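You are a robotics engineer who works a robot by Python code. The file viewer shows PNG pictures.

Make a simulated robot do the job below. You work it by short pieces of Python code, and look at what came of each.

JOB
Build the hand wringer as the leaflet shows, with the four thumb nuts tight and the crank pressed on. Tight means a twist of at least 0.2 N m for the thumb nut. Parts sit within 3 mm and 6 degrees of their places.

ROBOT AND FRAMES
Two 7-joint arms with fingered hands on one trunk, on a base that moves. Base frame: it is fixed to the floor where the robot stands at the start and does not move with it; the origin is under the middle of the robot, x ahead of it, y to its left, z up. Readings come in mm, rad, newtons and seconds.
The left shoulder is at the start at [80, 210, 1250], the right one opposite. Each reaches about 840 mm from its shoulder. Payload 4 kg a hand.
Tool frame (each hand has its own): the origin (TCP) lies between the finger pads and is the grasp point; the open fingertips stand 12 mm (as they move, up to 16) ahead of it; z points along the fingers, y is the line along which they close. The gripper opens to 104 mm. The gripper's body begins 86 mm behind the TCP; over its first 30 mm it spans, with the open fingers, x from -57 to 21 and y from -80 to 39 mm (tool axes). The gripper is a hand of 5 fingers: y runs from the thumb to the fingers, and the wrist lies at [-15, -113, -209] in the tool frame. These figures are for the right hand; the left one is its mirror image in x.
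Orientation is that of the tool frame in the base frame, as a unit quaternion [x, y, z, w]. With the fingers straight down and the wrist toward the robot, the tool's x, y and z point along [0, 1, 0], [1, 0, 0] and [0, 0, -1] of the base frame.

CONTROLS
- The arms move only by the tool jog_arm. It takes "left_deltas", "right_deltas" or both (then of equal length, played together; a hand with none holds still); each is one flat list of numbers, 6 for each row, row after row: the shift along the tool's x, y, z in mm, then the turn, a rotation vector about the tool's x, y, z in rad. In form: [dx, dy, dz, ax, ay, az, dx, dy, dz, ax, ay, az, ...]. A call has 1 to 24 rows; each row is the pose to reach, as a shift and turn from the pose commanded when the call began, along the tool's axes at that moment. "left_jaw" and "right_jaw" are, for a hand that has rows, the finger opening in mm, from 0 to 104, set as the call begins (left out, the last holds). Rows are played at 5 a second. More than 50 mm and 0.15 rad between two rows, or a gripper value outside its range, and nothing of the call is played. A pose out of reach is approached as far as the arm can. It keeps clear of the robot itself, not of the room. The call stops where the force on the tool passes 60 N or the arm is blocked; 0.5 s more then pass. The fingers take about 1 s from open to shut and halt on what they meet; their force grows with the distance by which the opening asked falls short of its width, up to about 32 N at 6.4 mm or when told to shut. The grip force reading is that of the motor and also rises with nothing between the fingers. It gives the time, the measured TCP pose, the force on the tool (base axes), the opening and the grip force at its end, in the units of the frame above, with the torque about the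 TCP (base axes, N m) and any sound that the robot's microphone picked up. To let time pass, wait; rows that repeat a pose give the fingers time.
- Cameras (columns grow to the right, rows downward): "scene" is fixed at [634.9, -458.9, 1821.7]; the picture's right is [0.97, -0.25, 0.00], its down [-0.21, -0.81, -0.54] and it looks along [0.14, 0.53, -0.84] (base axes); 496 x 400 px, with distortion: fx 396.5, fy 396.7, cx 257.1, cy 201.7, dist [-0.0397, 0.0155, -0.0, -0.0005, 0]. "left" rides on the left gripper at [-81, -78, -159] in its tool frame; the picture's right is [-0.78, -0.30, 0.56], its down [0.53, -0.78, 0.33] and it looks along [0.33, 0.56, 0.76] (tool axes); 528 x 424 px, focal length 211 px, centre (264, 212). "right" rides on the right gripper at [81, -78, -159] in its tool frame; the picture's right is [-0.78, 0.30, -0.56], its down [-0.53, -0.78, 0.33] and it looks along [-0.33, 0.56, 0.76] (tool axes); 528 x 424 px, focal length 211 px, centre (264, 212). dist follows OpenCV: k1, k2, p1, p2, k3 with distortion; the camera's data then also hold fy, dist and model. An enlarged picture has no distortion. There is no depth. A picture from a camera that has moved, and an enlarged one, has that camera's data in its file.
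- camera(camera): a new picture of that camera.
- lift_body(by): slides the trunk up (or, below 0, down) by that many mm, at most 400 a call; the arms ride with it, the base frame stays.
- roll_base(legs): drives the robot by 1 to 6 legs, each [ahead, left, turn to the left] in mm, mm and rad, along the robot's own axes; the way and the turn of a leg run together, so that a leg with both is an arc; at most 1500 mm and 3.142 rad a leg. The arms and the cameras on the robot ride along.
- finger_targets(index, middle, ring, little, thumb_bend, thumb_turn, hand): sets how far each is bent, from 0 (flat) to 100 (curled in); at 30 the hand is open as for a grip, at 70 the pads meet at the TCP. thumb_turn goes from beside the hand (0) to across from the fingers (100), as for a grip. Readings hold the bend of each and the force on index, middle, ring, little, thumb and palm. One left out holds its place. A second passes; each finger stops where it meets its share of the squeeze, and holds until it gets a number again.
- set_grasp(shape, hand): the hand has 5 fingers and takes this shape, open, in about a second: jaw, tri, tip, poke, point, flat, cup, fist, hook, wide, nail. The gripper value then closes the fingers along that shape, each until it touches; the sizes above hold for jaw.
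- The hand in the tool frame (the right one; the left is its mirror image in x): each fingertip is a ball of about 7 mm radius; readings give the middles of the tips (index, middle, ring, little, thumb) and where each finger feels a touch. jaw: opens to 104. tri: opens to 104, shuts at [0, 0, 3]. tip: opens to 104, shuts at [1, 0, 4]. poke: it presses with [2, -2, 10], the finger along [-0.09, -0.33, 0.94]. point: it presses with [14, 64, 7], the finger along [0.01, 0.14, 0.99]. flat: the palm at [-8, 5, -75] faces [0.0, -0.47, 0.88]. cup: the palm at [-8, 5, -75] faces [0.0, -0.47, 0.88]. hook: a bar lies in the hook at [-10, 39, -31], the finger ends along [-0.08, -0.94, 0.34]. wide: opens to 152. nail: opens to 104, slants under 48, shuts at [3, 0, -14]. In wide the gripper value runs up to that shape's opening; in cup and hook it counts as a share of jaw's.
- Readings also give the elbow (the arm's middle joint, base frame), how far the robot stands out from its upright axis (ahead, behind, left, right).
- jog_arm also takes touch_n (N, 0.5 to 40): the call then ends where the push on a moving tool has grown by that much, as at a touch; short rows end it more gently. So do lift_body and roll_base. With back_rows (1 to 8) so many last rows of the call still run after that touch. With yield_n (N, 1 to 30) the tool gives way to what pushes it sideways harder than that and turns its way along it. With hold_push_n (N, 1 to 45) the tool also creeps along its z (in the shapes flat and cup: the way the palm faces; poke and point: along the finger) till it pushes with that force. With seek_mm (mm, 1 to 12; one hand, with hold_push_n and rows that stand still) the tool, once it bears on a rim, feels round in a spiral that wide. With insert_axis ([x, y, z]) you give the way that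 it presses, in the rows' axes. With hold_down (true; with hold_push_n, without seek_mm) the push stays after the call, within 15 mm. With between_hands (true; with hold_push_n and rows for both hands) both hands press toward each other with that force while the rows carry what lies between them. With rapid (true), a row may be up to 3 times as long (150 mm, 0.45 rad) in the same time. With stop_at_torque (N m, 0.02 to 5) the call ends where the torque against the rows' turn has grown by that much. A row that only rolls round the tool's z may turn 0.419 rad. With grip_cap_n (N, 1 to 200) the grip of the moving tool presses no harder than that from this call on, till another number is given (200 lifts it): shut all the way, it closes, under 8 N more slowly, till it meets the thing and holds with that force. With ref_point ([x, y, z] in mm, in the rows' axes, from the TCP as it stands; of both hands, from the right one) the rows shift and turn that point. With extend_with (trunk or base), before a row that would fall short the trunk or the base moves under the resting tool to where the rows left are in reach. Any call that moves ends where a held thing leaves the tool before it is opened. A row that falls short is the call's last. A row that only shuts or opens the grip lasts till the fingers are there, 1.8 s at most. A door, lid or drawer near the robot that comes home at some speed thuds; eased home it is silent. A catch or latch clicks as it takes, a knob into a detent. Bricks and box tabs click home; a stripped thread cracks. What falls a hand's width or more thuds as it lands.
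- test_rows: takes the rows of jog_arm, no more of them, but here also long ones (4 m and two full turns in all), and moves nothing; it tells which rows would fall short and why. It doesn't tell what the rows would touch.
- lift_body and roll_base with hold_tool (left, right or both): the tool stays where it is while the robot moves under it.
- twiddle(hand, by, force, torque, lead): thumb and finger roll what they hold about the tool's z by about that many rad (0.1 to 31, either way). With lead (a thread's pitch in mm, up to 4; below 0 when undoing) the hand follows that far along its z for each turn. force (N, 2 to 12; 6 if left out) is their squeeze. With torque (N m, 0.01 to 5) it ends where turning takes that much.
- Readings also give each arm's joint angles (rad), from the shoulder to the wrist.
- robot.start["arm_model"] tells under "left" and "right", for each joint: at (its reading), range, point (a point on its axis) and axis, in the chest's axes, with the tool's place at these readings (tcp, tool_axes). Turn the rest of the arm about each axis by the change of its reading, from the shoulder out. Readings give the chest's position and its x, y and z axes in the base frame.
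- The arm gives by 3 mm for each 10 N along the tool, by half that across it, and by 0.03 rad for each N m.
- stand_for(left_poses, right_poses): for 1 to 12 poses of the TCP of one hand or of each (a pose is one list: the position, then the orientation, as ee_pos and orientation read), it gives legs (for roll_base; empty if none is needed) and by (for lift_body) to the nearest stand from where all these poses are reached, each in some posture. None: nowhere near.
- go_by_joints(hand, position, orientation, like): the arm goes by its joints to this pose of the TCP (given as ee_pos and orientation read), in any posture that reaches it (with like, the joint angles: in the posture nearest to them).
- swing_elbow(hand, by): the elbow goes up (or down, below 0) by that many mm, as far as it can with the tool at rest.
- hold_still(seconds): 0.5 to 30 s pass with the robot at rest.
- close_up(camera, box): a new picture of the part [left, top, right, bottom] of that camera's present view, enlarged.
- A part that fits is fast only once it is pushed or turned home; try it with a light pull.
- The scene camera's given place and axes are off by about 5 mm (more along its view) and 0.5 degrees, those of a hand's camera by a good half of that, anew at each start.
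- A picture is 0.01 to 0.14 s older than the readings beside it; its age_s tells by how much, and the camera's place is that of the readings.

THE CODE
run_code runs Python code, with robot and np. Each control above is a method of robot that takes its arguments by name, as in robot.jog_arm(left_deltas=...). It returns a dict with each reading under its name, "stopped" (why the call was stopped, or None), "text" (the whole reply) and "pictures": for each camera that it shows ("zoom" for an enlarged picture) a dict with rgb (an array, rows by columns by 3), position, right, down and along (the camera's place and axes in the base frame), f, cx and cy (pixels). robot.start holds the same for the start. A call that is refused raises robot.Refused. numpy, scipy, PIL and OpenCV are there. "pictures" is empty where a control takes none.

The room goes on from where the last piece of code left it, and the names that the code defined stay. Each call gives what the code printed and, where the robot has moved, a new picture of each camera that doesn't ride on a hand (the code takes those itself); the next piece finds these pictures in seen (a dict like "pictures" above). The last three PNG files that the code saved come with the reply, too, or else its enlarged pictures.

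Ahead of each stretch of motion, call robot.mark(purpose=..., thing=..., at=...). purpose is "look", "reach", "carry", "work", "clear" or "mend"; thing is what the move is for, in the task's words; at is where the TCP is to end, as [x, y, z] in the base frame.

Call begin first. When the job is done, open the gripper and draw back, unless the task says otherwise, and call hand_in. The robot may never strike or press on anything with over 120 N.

Request:
begin()

```text
The code runs in /workdir/runs/start0.
clock: 0.0
left_ee_pos: [466.2, 352.9, 1168.0]
left_orientation: [0.707, 0.707, -0.002, -0.001]
left_ft_force: [0.7, -0.7, 0.4]
left_wrist_torque: [0.03, 0.0, -0.02]
left_grip_width: 103.7
left_gripper_force: 0.1
left_shape: jaw
left_bend: [30.0, 30.0, 30.0, 30.0, 30.0, 97.0]
left_finger forces: [0.0, 0.0, 0.0, 0.0, 0.1, 0.1]
left_fingertips: [[-6.0, 57.9, 3.2], [11.5, 58.8, 4.2], [27.3, 60.0, -0.3], [42.9, 56.8, -19.5], [0.1, -59.2, 2.1]]
left_joint angles: [0.946, 1.152, -0.499, 1.817, 0.904, -2.014, 0.19]
left_elbow: [228.7, 432.9, 1112.9]
right_ee_pos: [524.4, -107.6, 1194.0]
right_orientation: [0.707, 0.707, -0.001, 0.0]
right_ft_force: [0.1, 0.8, -0.1]
right_wrist_torque: [-0.02, 0.0, -0.01]
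right_grip_width: 103.4
right_gripper_force: 0.1
right_shape: jaw
right_bend: [30.0, 30.0, 30.0, 30.0, 30.0, 97.0]
right_finger forces: [0.1, 0.0, 0.0, 0.1, 0.1, 0.1]
right_fingertips: [[6.1, 58.0, 3.3], [-10.8, 59.2, 4.6], [-28.0, 58.8, -0.5], [-43.1, 57.3, -18.6], [0.1, -59.1, 2.4]]
right_joint angles: [-0.661, 1.264, 0.504, 1.674, -0.761, -2.016, -0.312]
right_elbow: [296.4, -32.9, 1144.4]
trunk travel left (down, up): [-625.0, 215.0]
robot x, y, heading: [0.4, -1.1, -0.001]
stands out: [600.0, 270.0, 503.0, 299.0]
chest position: [2.0, 3.4, 1250.6]
chest axes: [[1.0, 0.0, -0.0027], [0.0, 1.0, -0.0013], [0.0027, 0.0013, 1.0]]
at 0 s; pictures: scene
```

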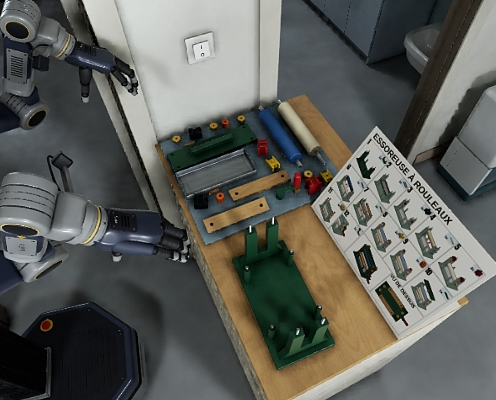

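```python
from PIL import Image
import cv2
print(robot.start.keys())
print(robot.start['arm_model'])
def save(p,name,scale=1):
    im=Image.fromarray(p['rgb'])
    if scale!=1: im=im.resize((int(im.width*scale),int(im.height*scale)),Image.LANCZOS)
    im.save(name)
r=robot.close_up(camera='scene',box=[305,120,496,345]); print(r['text'])
z=r['pictures']['zoom']; print({k:v for k,v in z.items() if k!='rgb'}, z['rgb'].shape)
save(z,'a.png',2)
r=robot.close_up(camera='scene',box=[150,90,345,250]); save(r['pictures']['zoom'],'b.png',2)
r=robot.close_up(camera='scene',box=[200,210,380,380]); save(r['pictures']['zoom'],'c.png',2)
```

```text
dict_keys(['stopped', 'text', 'clock', 'left_ee_pos', 'left_orientation', 'left_ft_force', 'left_wrist_torque', 'left_grip_width', 'left_gripper_force', 'left_shape', 'left_bend', 'left_finger forces', 'left_fingertips', 'left_joint angles', 'left_elbow', 'right_ee_pos', 'right_orientation', 'right_ft_force', 'right_wrist_torque', 'right_grip_width', 'right_gripper_force', 'right_shape', 'right_bend', 'right_finger forces', 'right_fingertips', 'right_joint angles', 'right_elbow', 'trunk travel left (down, up)', 'robot x, y, heading', 'stands out', 'chest position', 'chest axes', 'pictures', 'arm_model'])
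{'left': {'at': [0.94667, 1.15244, -0.49899, 1.81636, 0.90426, -2.01481, 0.19007], 'range': [[-1.8675, 1.8675], [-1.15192, 2.16421], [-2.56563, 2.56563], [0.03491, 2.56563], [-2.86234, 2.86234], [-2.00713, 2.00713], [-3.00197, 3.00197]], 'point': [[76.5, 208.2, 70.6], [76.7, 208.3, 0.6], [124.8, 275.1, -35.8], [225.3, 430.8, -136.6], [254.9, 399.8, -48.4], [346.0, 364.8, 130.7], [388.3, 364.9, 74.9]], 'axis': [[-0.0027, -0.0013, 1.0], [0.8115, -0.5843, 0.0014], [-0.535, -0.7421, 0.4038], [0.6001, -0.6703, -0.4366], [-0.4467, 0.1719, -0.878], [-0.1504, -0.9818, -0.1156], [-0.6045, -0.0012, 0.7966]], 'slides': [False, False, False, False, False, False, False], 'tcp': [460.2, 350.1, -78.2], 'tool_axes': [[-0.0001, 1.0, 0.0014], [1.0, 0.0001, 0.0034], [0.0034, 0.0014, -1.0]]}, 'right': {'at': [-0.66235, 1.26327, 0.50492, 1.67429, -0.76061, -2.01516, -0.31241], 'range': [[-1.8675, 1.8675], [-1.15192, 2.16421], [-2.56563, 2.56563], [0.03491, 2.56563], [-2.86234, 2.86234], [-2.00713, 2.00713], [-3.00197, 3.00197]], 'point': [[76.5, -211.8, 70.0], [76.7, -211.7, 0.0], [144.4, -158.9, -27.0], [292.3, -31.3, -106.7], [317.0, -69.3, -19.7], [403.4, -126.2, 156.1], [445.8, -126.1, 100.4]], 'axis': [[0.0027, 0.0013, -1.0], [0.615, -0.7885, 0.0006], [0.7523, 0.5865, -0.3], [0.424, -0.7796, -0.4609], [0.4238, -0.279, 0.8617], [-0.2446, -0.9513, -0.1877], [0.6052, 0.0014, -0.7961]], 'slides': [False, False, False, False, False, False, False], 'tcp': [517.8, -110.9, -52.6], 'tool_axes': [[0.0, 1.0, 0.0018], [1.0, 0.0, 0.0042], [0.0042, 0.0018, -1.0]]}}
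1.72 times; it has an f, cx and cy of its own
{'position': array([ 634.9, -458.9, 1821.7]), 'right': array([ 0.9687, -0.2482,  0.    ]), 'down': array([-0.2082, -0.8127, -0.5442]), 'along': array([ 0.1351,  0.5272, -0.8389]), 'f': 683.9, 'cx': 41.2, 'cy': 142.9, 'age_s': 0.104} (394, 496, 3)
at 0 s; pictures: a.png, b.png, c.png
```

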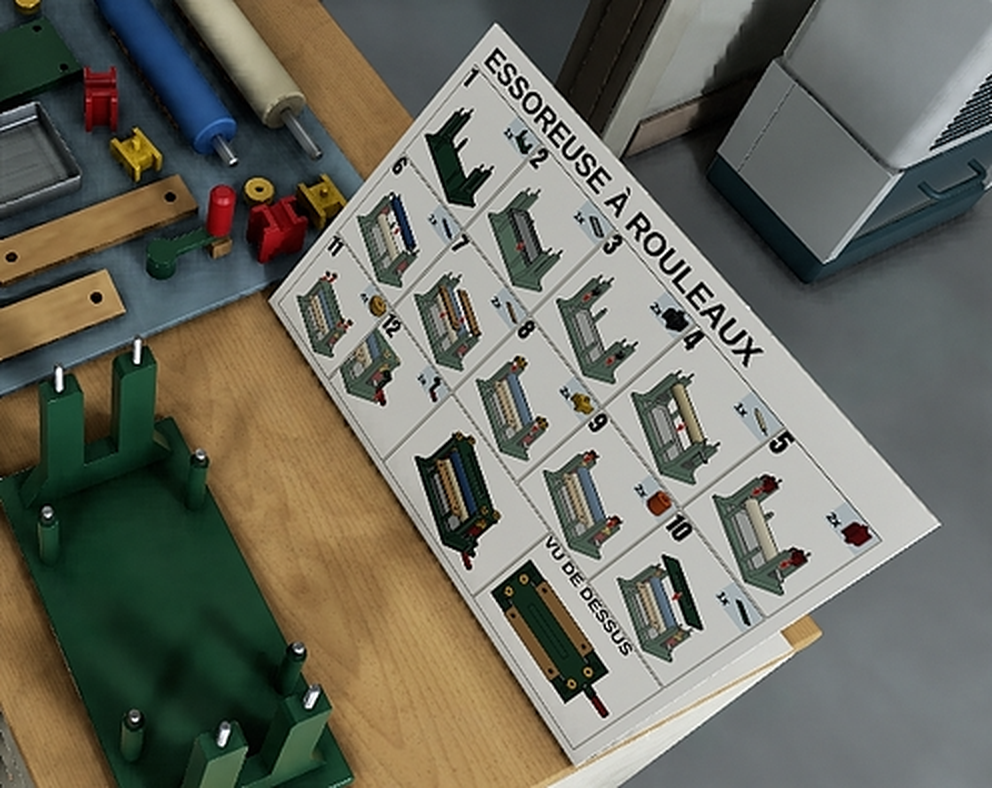

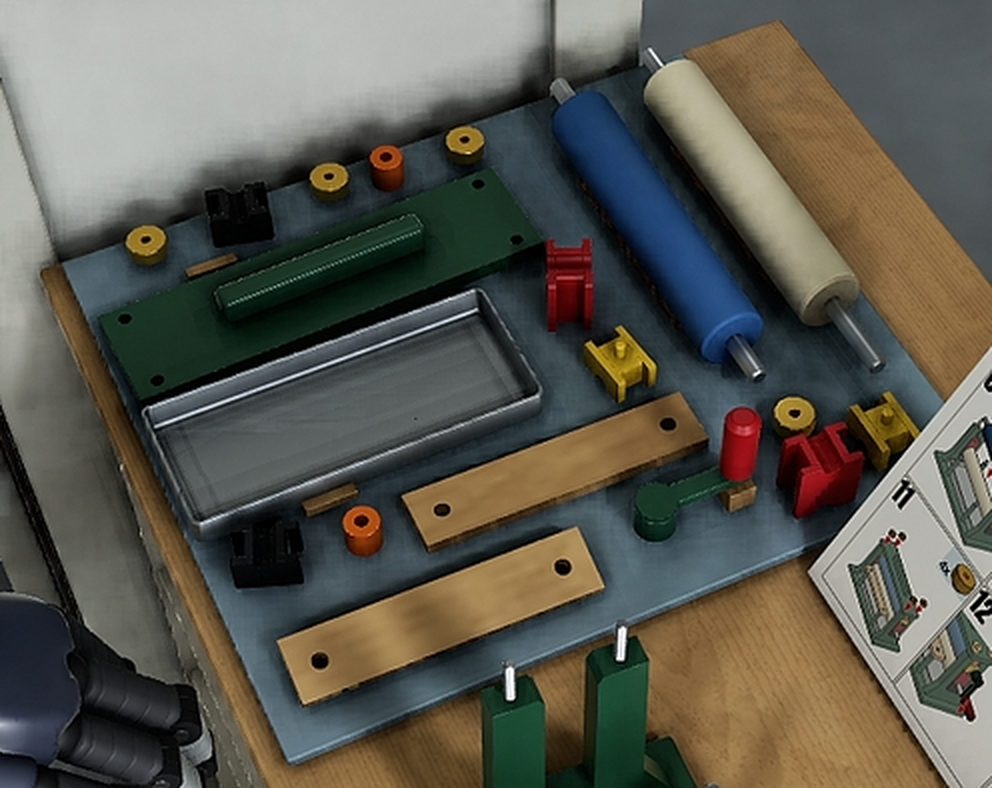

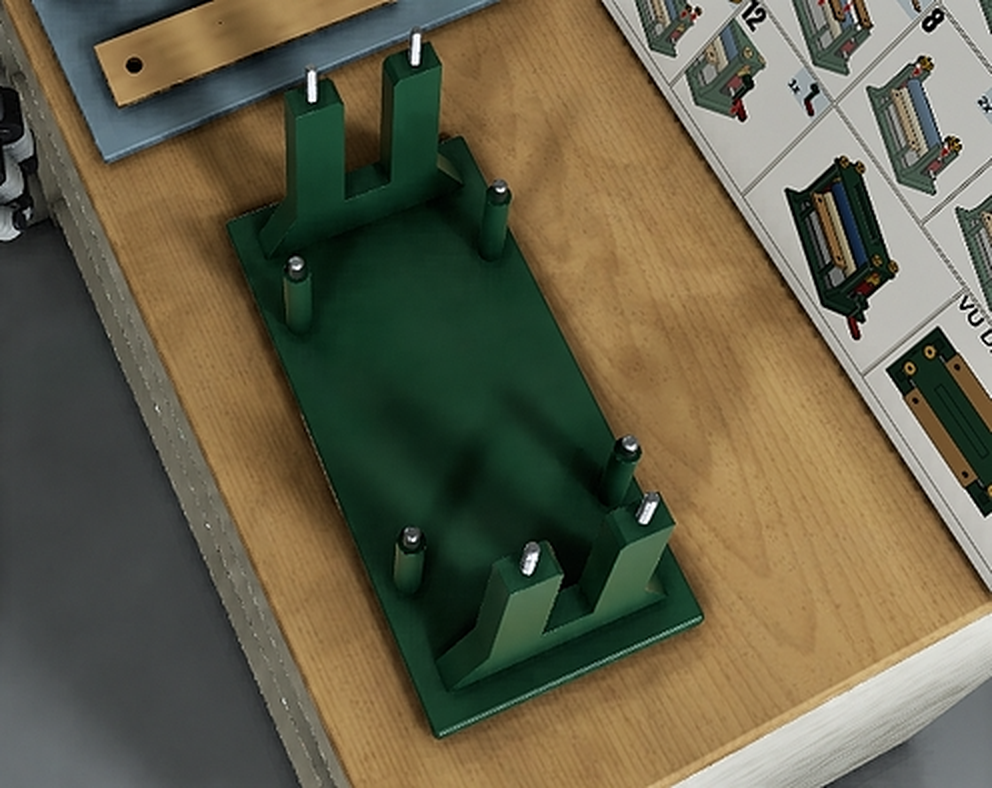

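```python
def mosaic(cam,box,step=(72,58),size=(82,66),S=6,f0=396.5,c0=(257.1,201.7)):
    # returns a virtual pinhole picture at S times
    l,t,rr,b=box
    F=f0*S
    W=int((rr-l)*S);H=int((b-t)*S)
    CX=(c0[0]-l)*S; CY=(c0[1]-t)*S
    acc=np.zeros((H,W,3));wt=np.zeros((H,W))
    ys=list(np.arange(t,b-size[1],step[1]))+[b-size[1]]
    xs=list(np.arange(l,rr-size[0],step[0]))+[rr-size[0]]
    for y in ys:
        for x in xs:
            z=robot.close_up(camera=cam,box=[int(x),int(y),int(x+size[0]),int(y+size[1])])['pictures']['zoom']
            s=F/z['f']
            M=np.array([[s,0,CX-s*z['cx']],[0,s,CY-s*z['cy']]])
            h,w=z['rgb'].shape[:2]
            m=np.outer(np.minimum(np.arange(h)+1,np.arange(h)[::-1]+1),np.minimum(np.arange(w)+1,np.arange(w)[::-1]+1)).astype(np.float32)
            acc+=cv2.warpAffine(z['rgb'].astype(np.float32)*m[...,None],M,(W,H),flags=cv2.INTER_LINEAR)
            wt+=cv2.warpAffine(m,M,(W,H),flags=cv2.INTER_LINEAR)
    out=(acc/np.maximum(wt,1e-6)[...,None]).clip(0,255).astype(np.uint8)
    return dict(rgb=out,position=z['position'],right=z['right'],down=z['down'],along=z['along'],f=F,cx=CX,cy=CY)
M0=mosaic('scene',[140,80,496,400])
print(M0['rgb'].shape)
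save(M0,'m0.png')
```

```text
(1920, 2136, 3)
at 0 s; pictures: none, as the robot has not moved
```

View /workdir/runs/start0/m0.png

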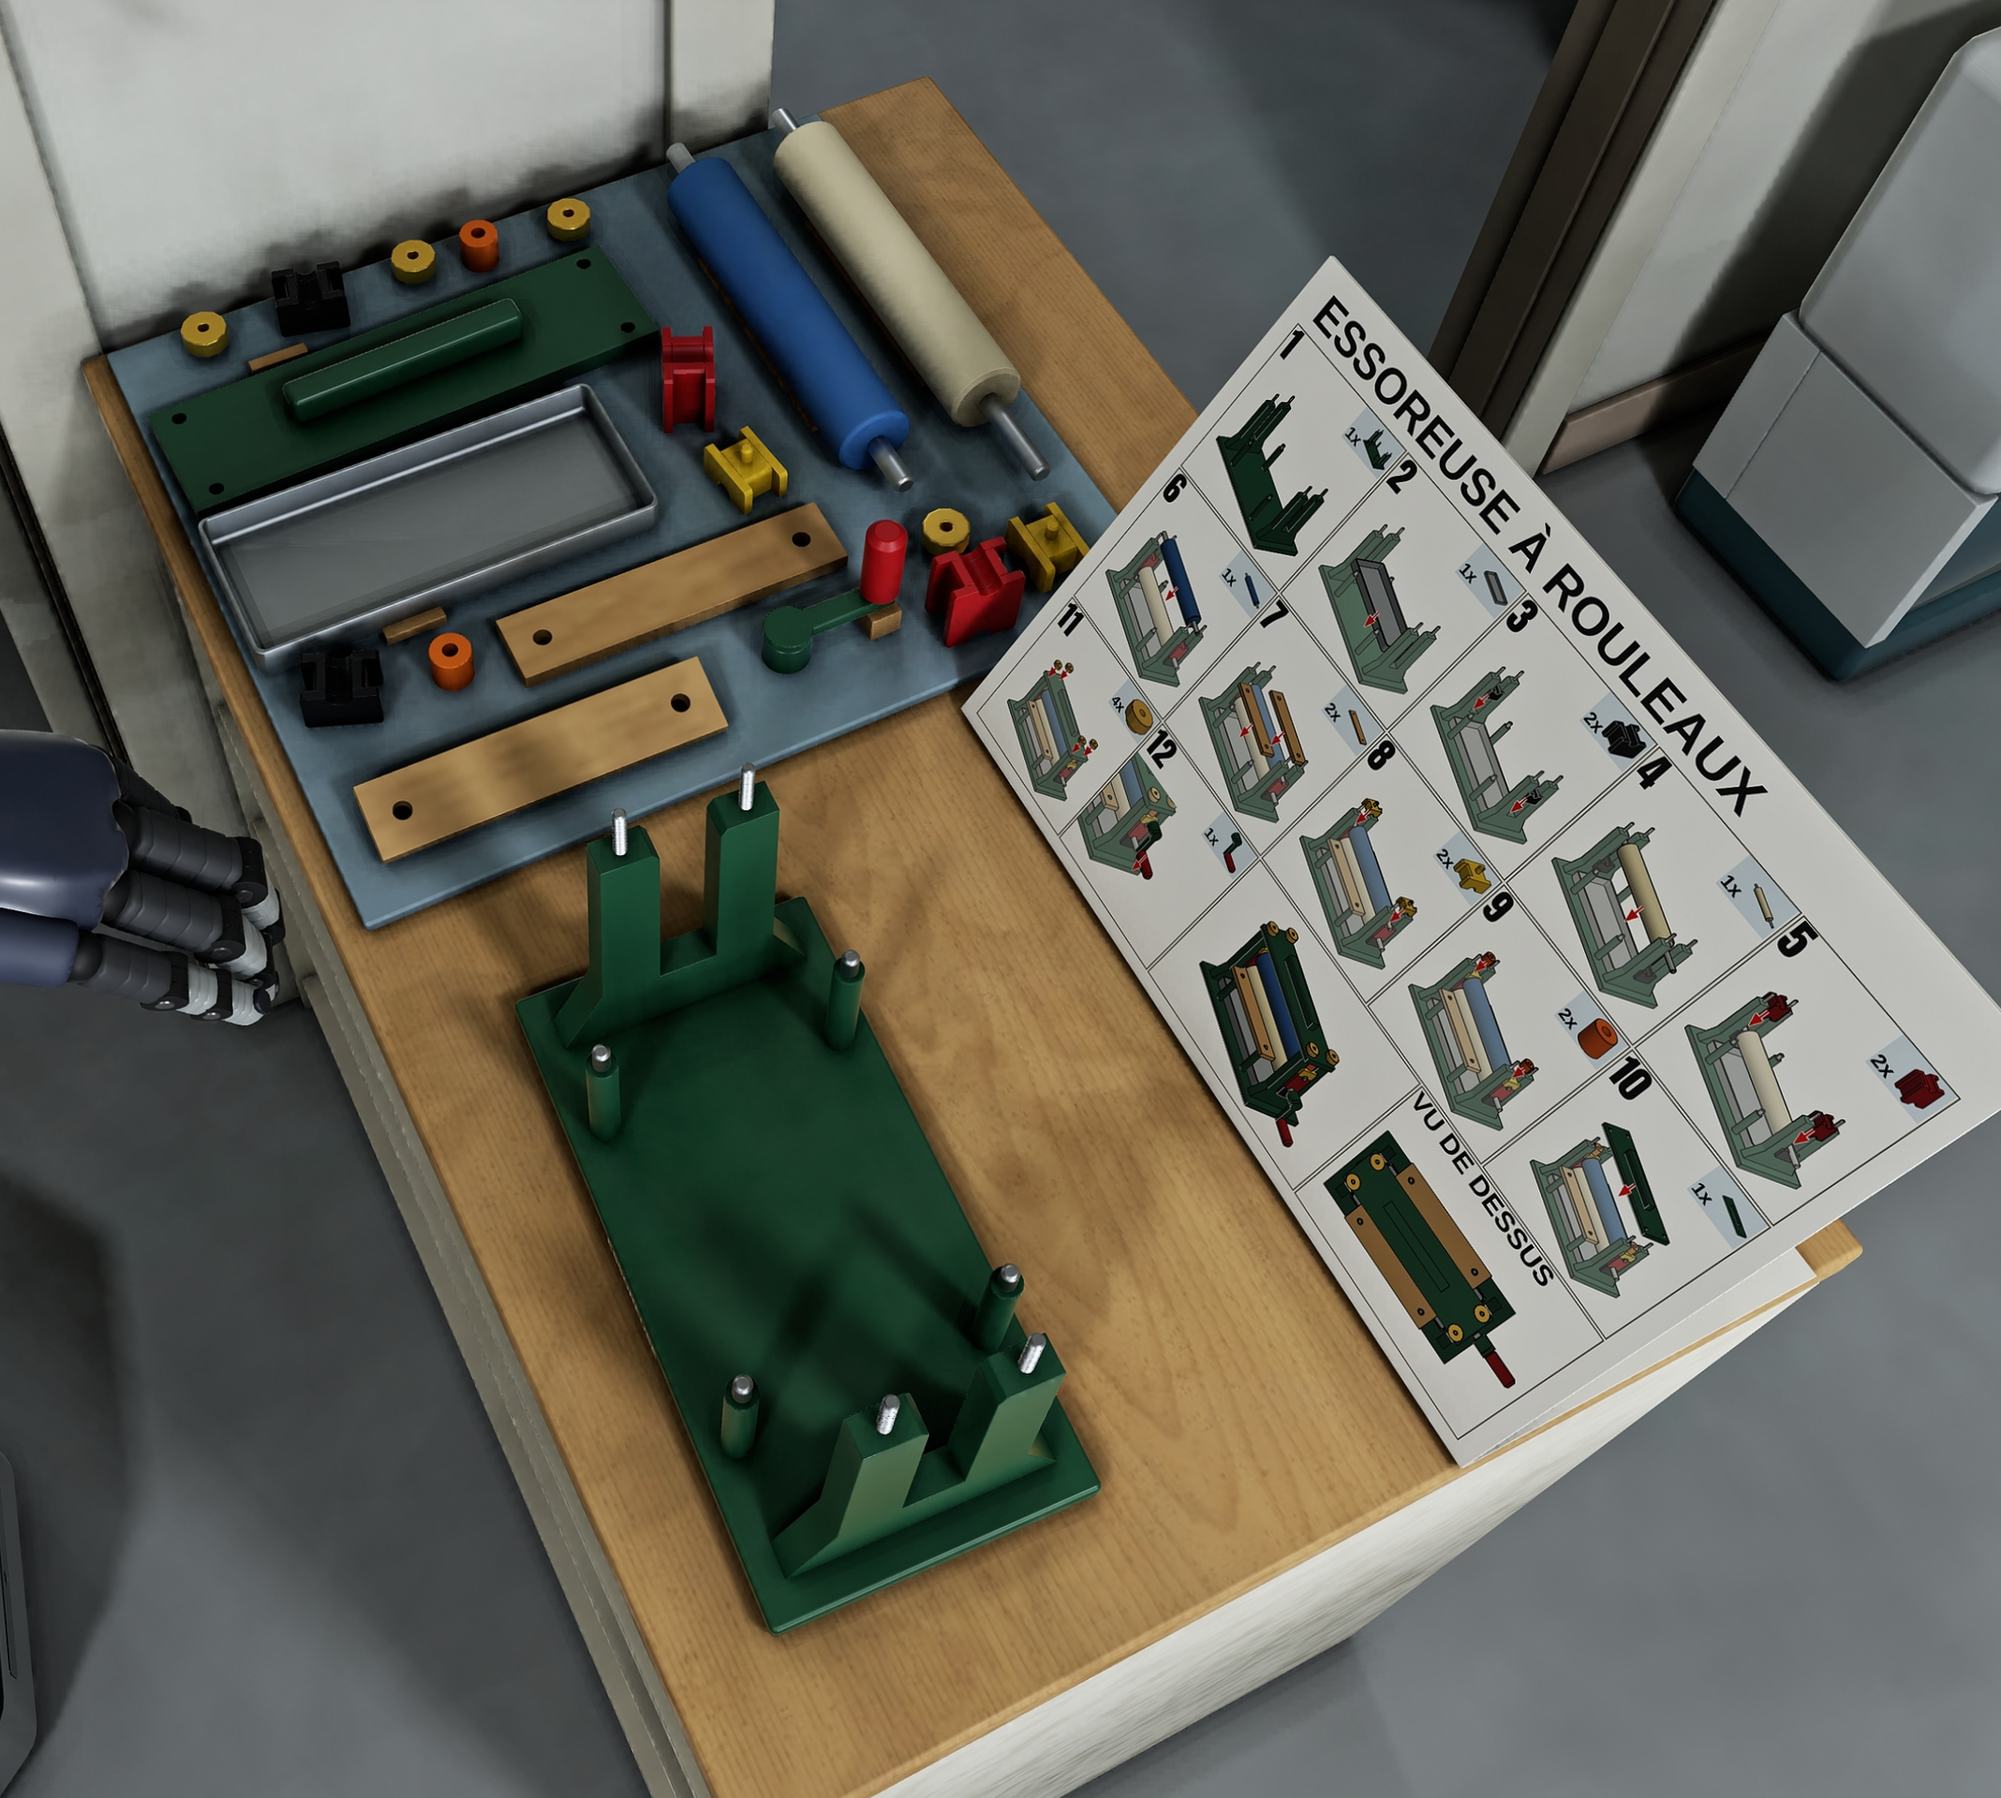

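```python
k=2136/2025
src=np.float32([[1315,329],[1983,1112],[1474,1457],[988,717]])*k
dst=np.float32([[20,20],[2520,20],[2520,1520],[20,1520]])
Hh=cv2.getPerspectiveTransform(src.astype(np.float32),dst)
L=cv2.warpPerspective(M0['rgb'],Hh,(2540,1540),flags=cv2.INTER_CUBIC)
Image.fromarray(L[:,:1530]).save('l1.png');Image.fromarray(L[:,1010:]).save('l2.png')
pl=robot.camera(camera='left')['pictures']['left'];pr=robot.camera(camera='right')['pictures']['right']
Image.fromarray(np.hstack([pl['rgb'],pr['rgb']])).resize((2112,848),Image.LANCZOS).save('h.png')
print({k:v for k,v in pl.items() if k!='rgb'});print({k:v for k,v in pr.items() if k!='rgb'})
```

```text
{'position': array([ 389.7,  272.3, 1328.3]), 'right': array([-0.2967, -0.776 , -0.5567]), 'down': array([-0.7769,  0.5351, -0.3317]), 'along': array([ 0.5553,  0.334 , -0.7616]), 'f': 210.8, 'cx': 264.0, 'cy': 212.0, 'age_s': 0.048}
{'position': array([ 445.1,  -26.5, 1354.4]), 'right': array([ 0.2972, -0.7758,  0.5565]), 'down': array([-0.7767, -0.5354, -0.3317]), 'along': array([ 0.5553, -0.3338, -0.7618]), 'f': 210.8, 'cx': 264.0, 'cy': 212.0, 'age_s': 0.055}
at 0 s; pictures: l1.png, l2.png
```

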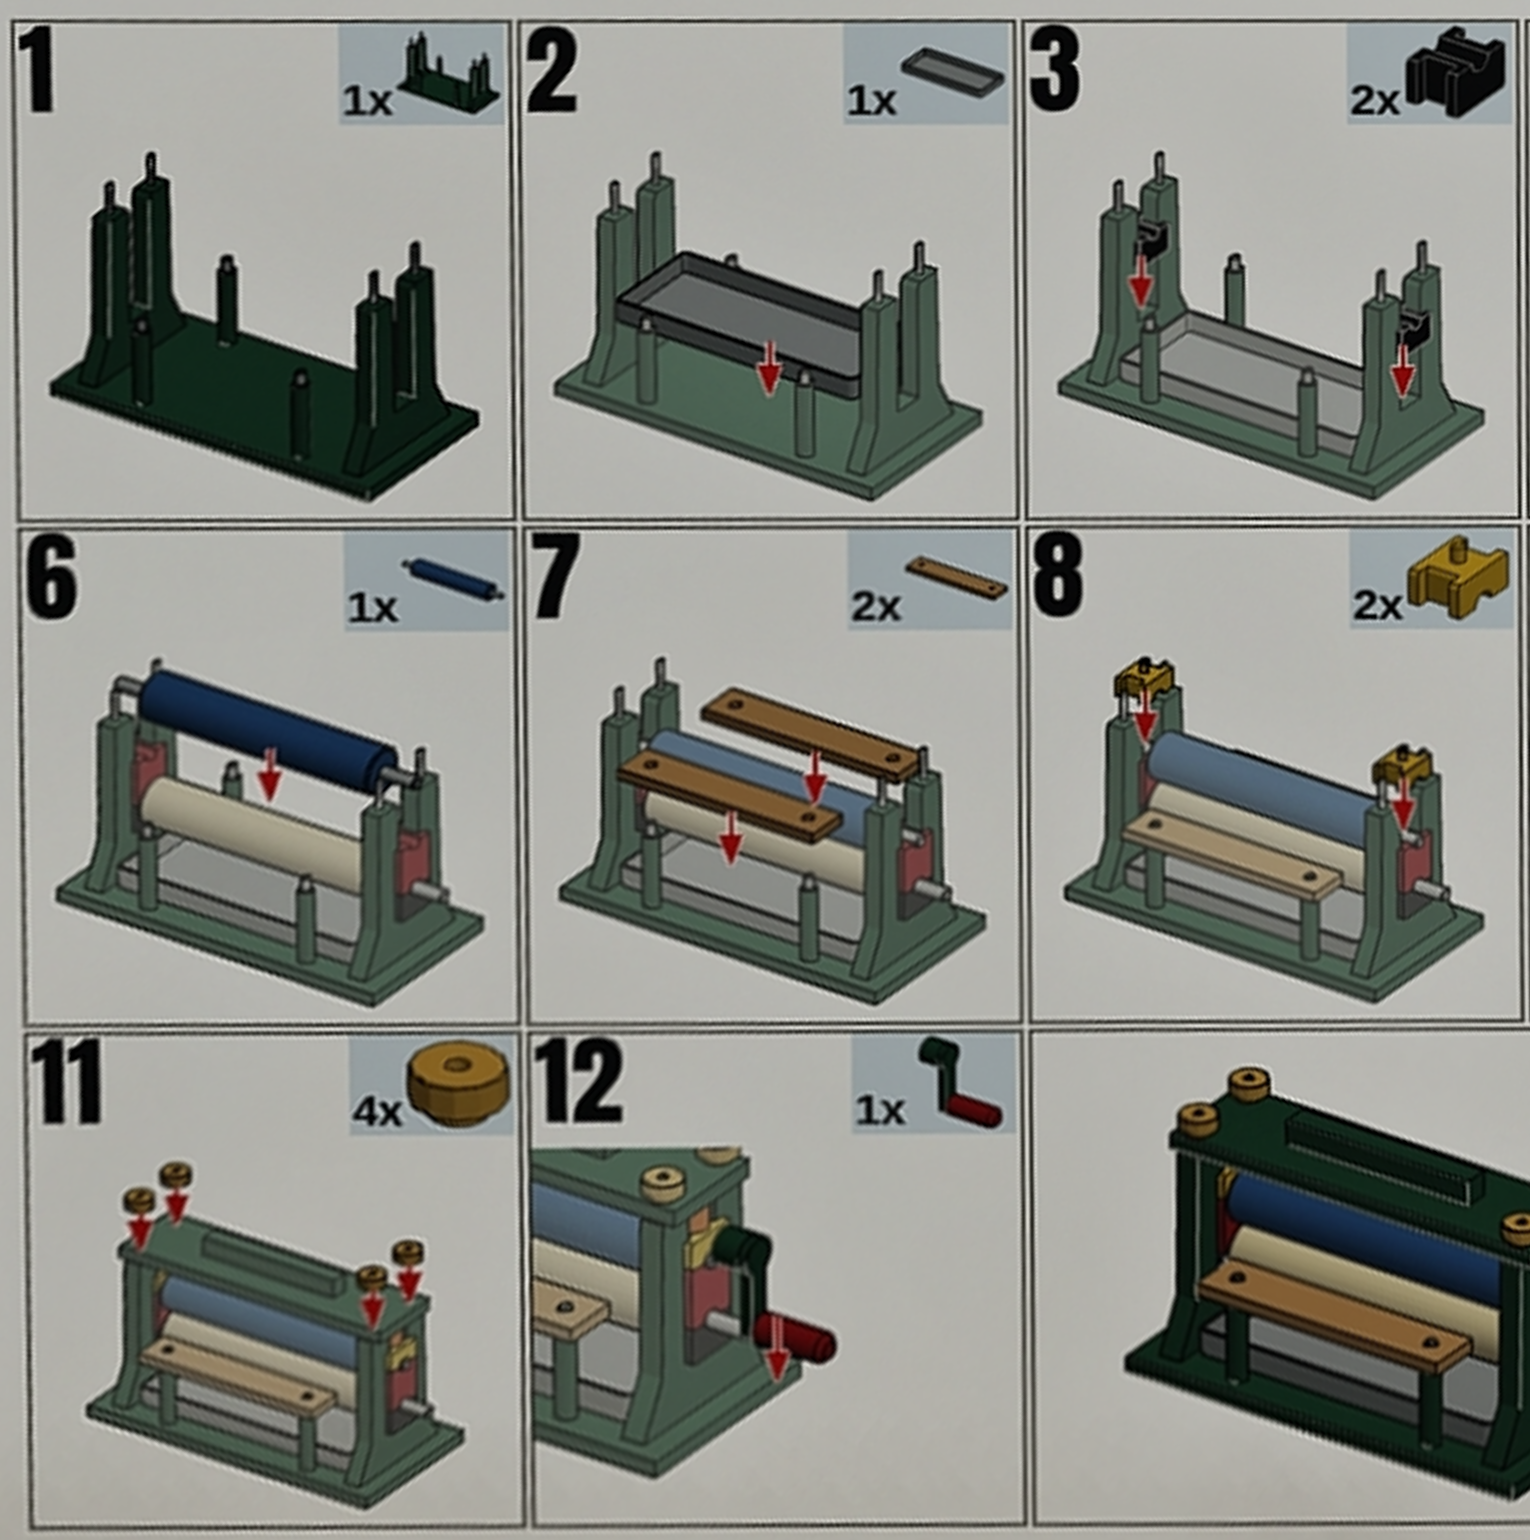

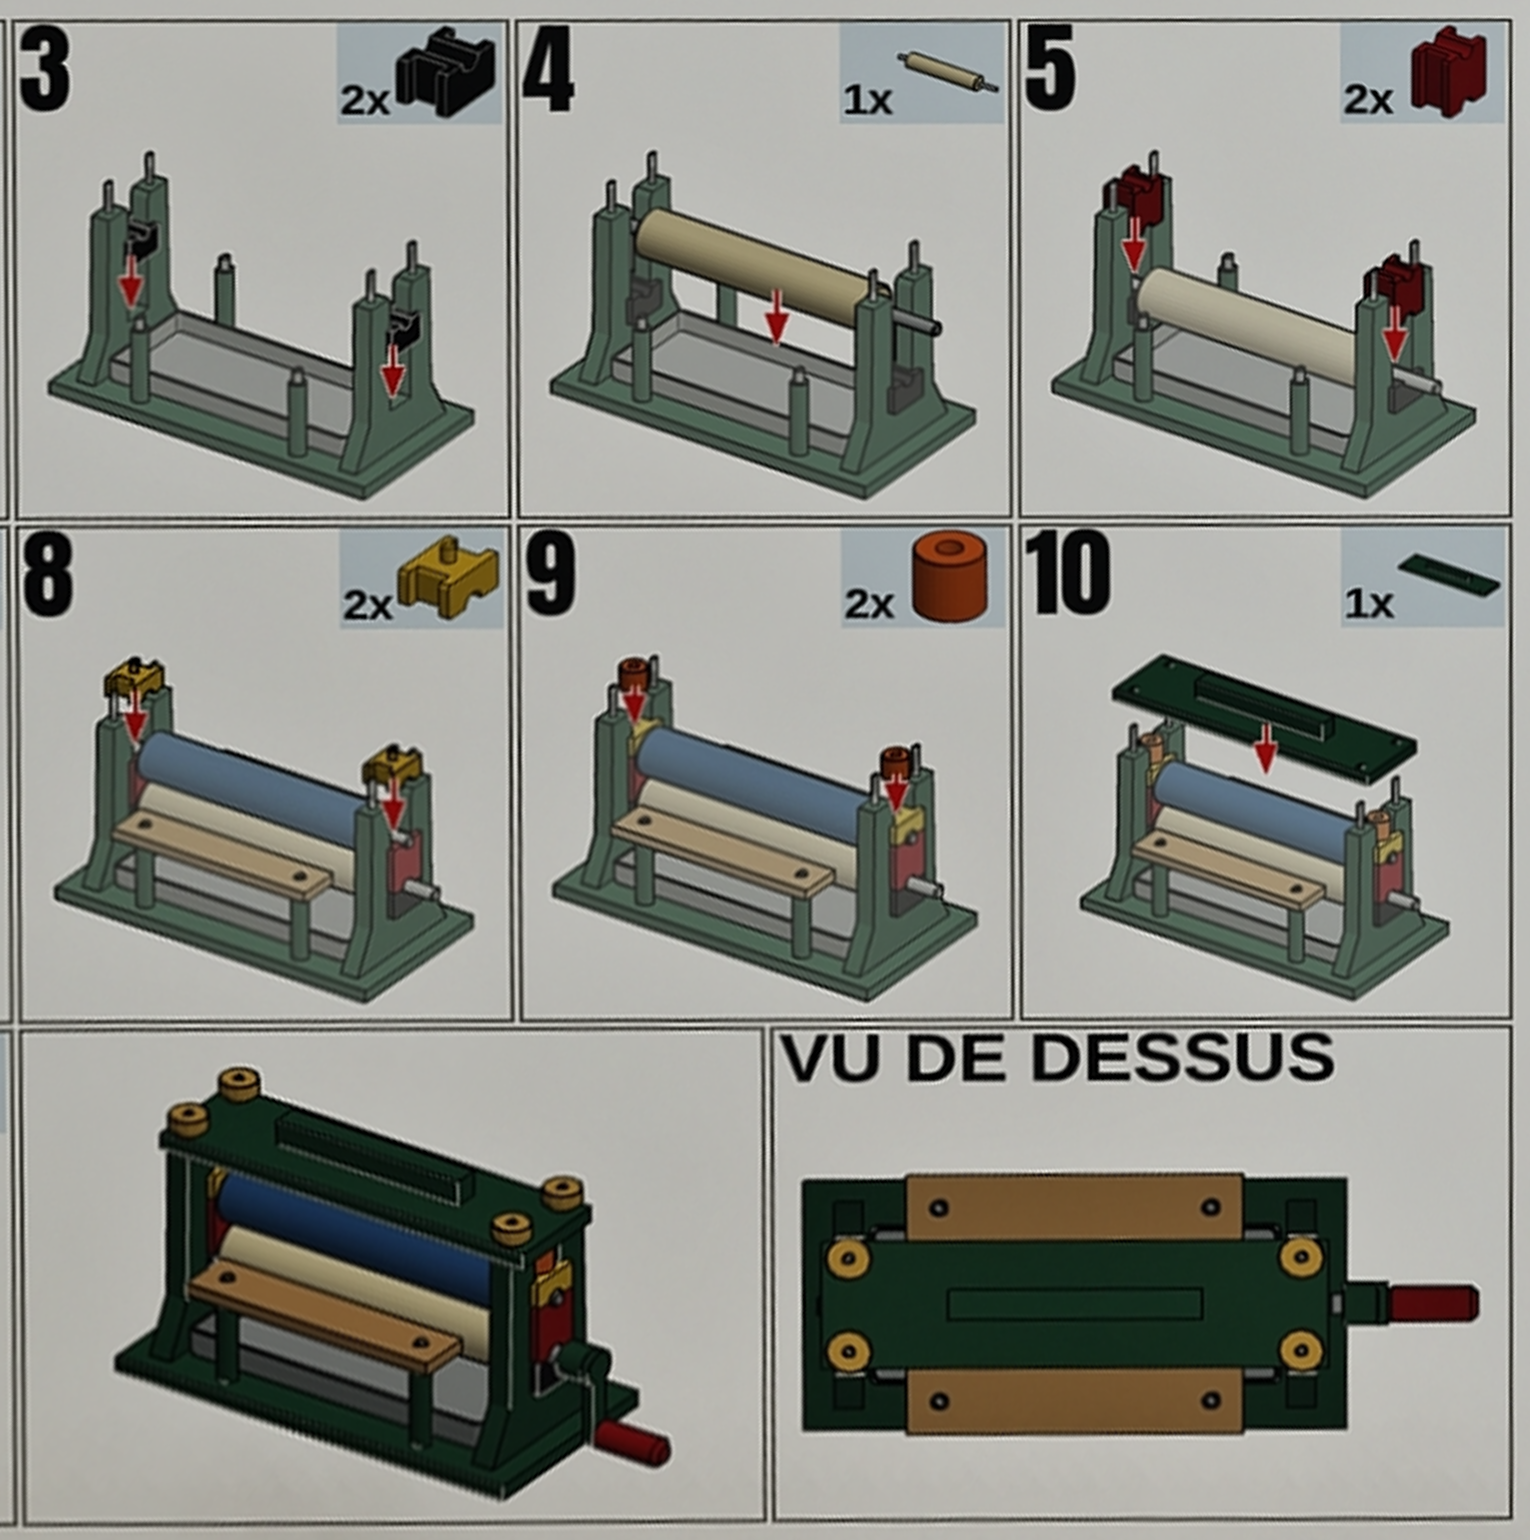

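View /workdir/runs/start0/h.png

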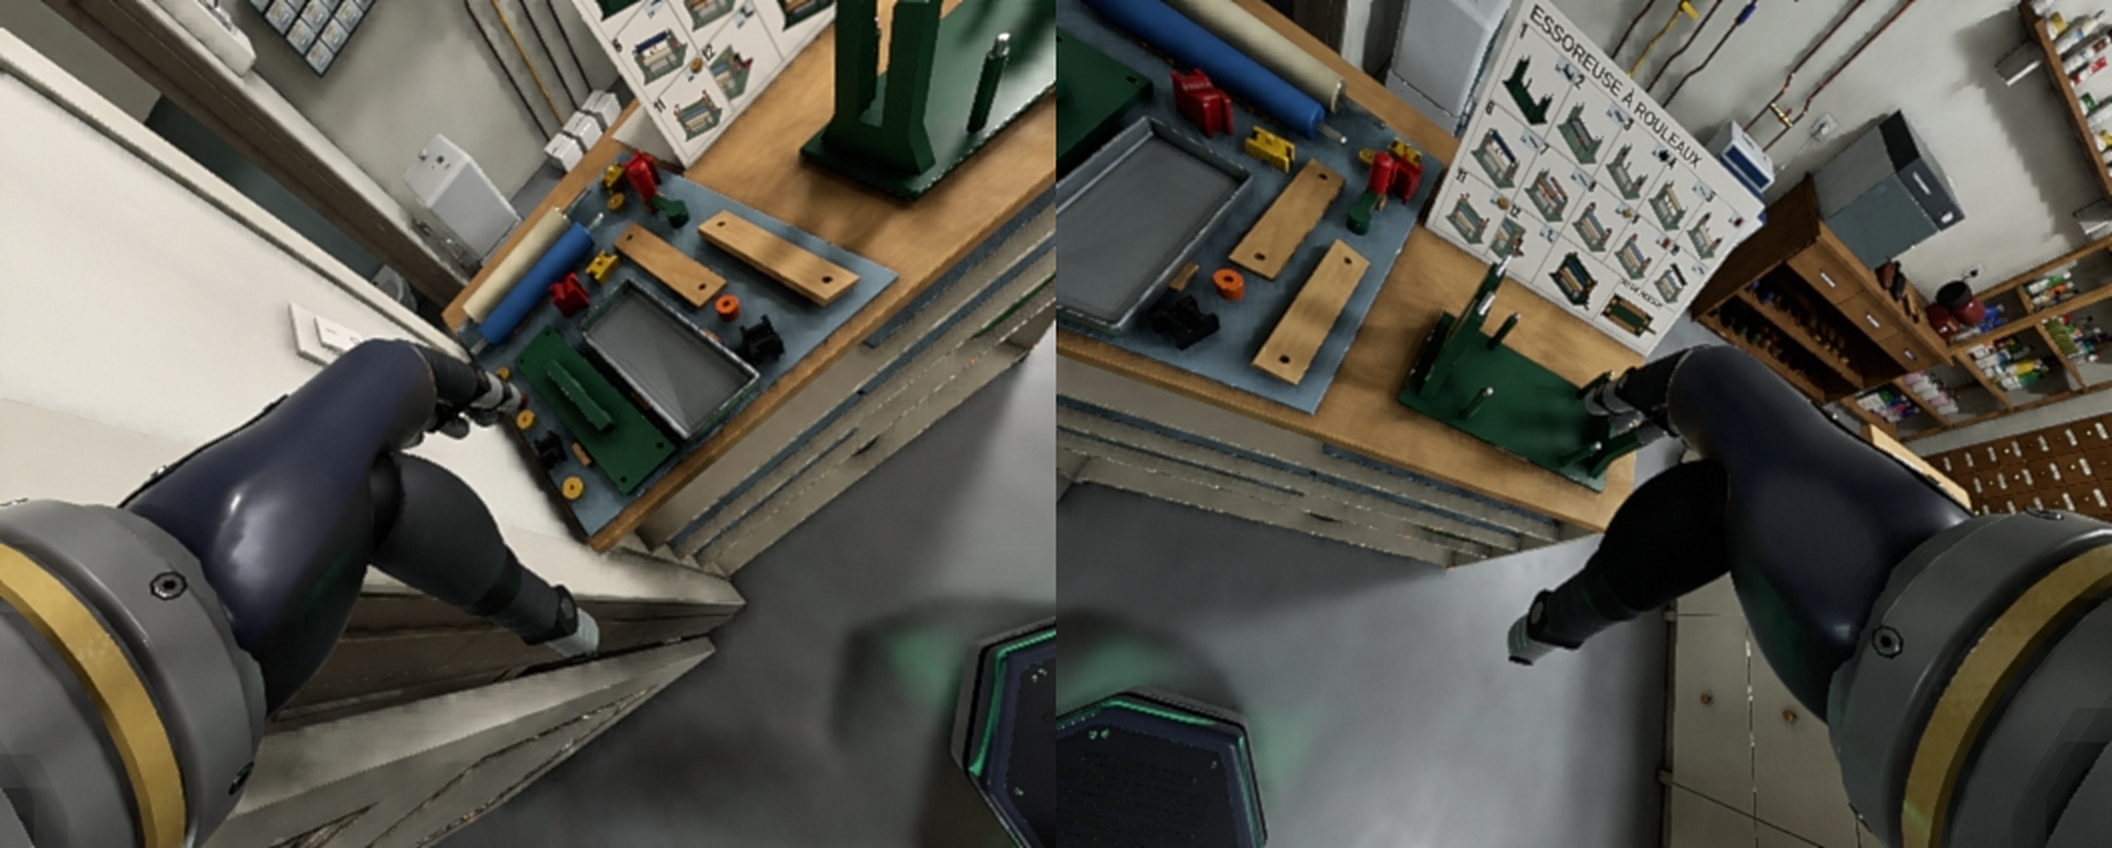

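```python
def hmos(cam,box,S=6):
    return mosaic(cam,box,step=(78,62),size=(88,70),S=S,f0=210.8,c0=(264,212))
ML=hmos('left',[210,0,528,290]); MR=hmos('right',[0,0,320,270])
save(ML,'ml.png');save(MR,'mr.png')
print(ML['rgb'].shape,MR['rgb'].shape)
```

```text
(1740, 1908, 3) (1620, 1920, 3)
at 0 s; pictures: ml.png, mr.png
```

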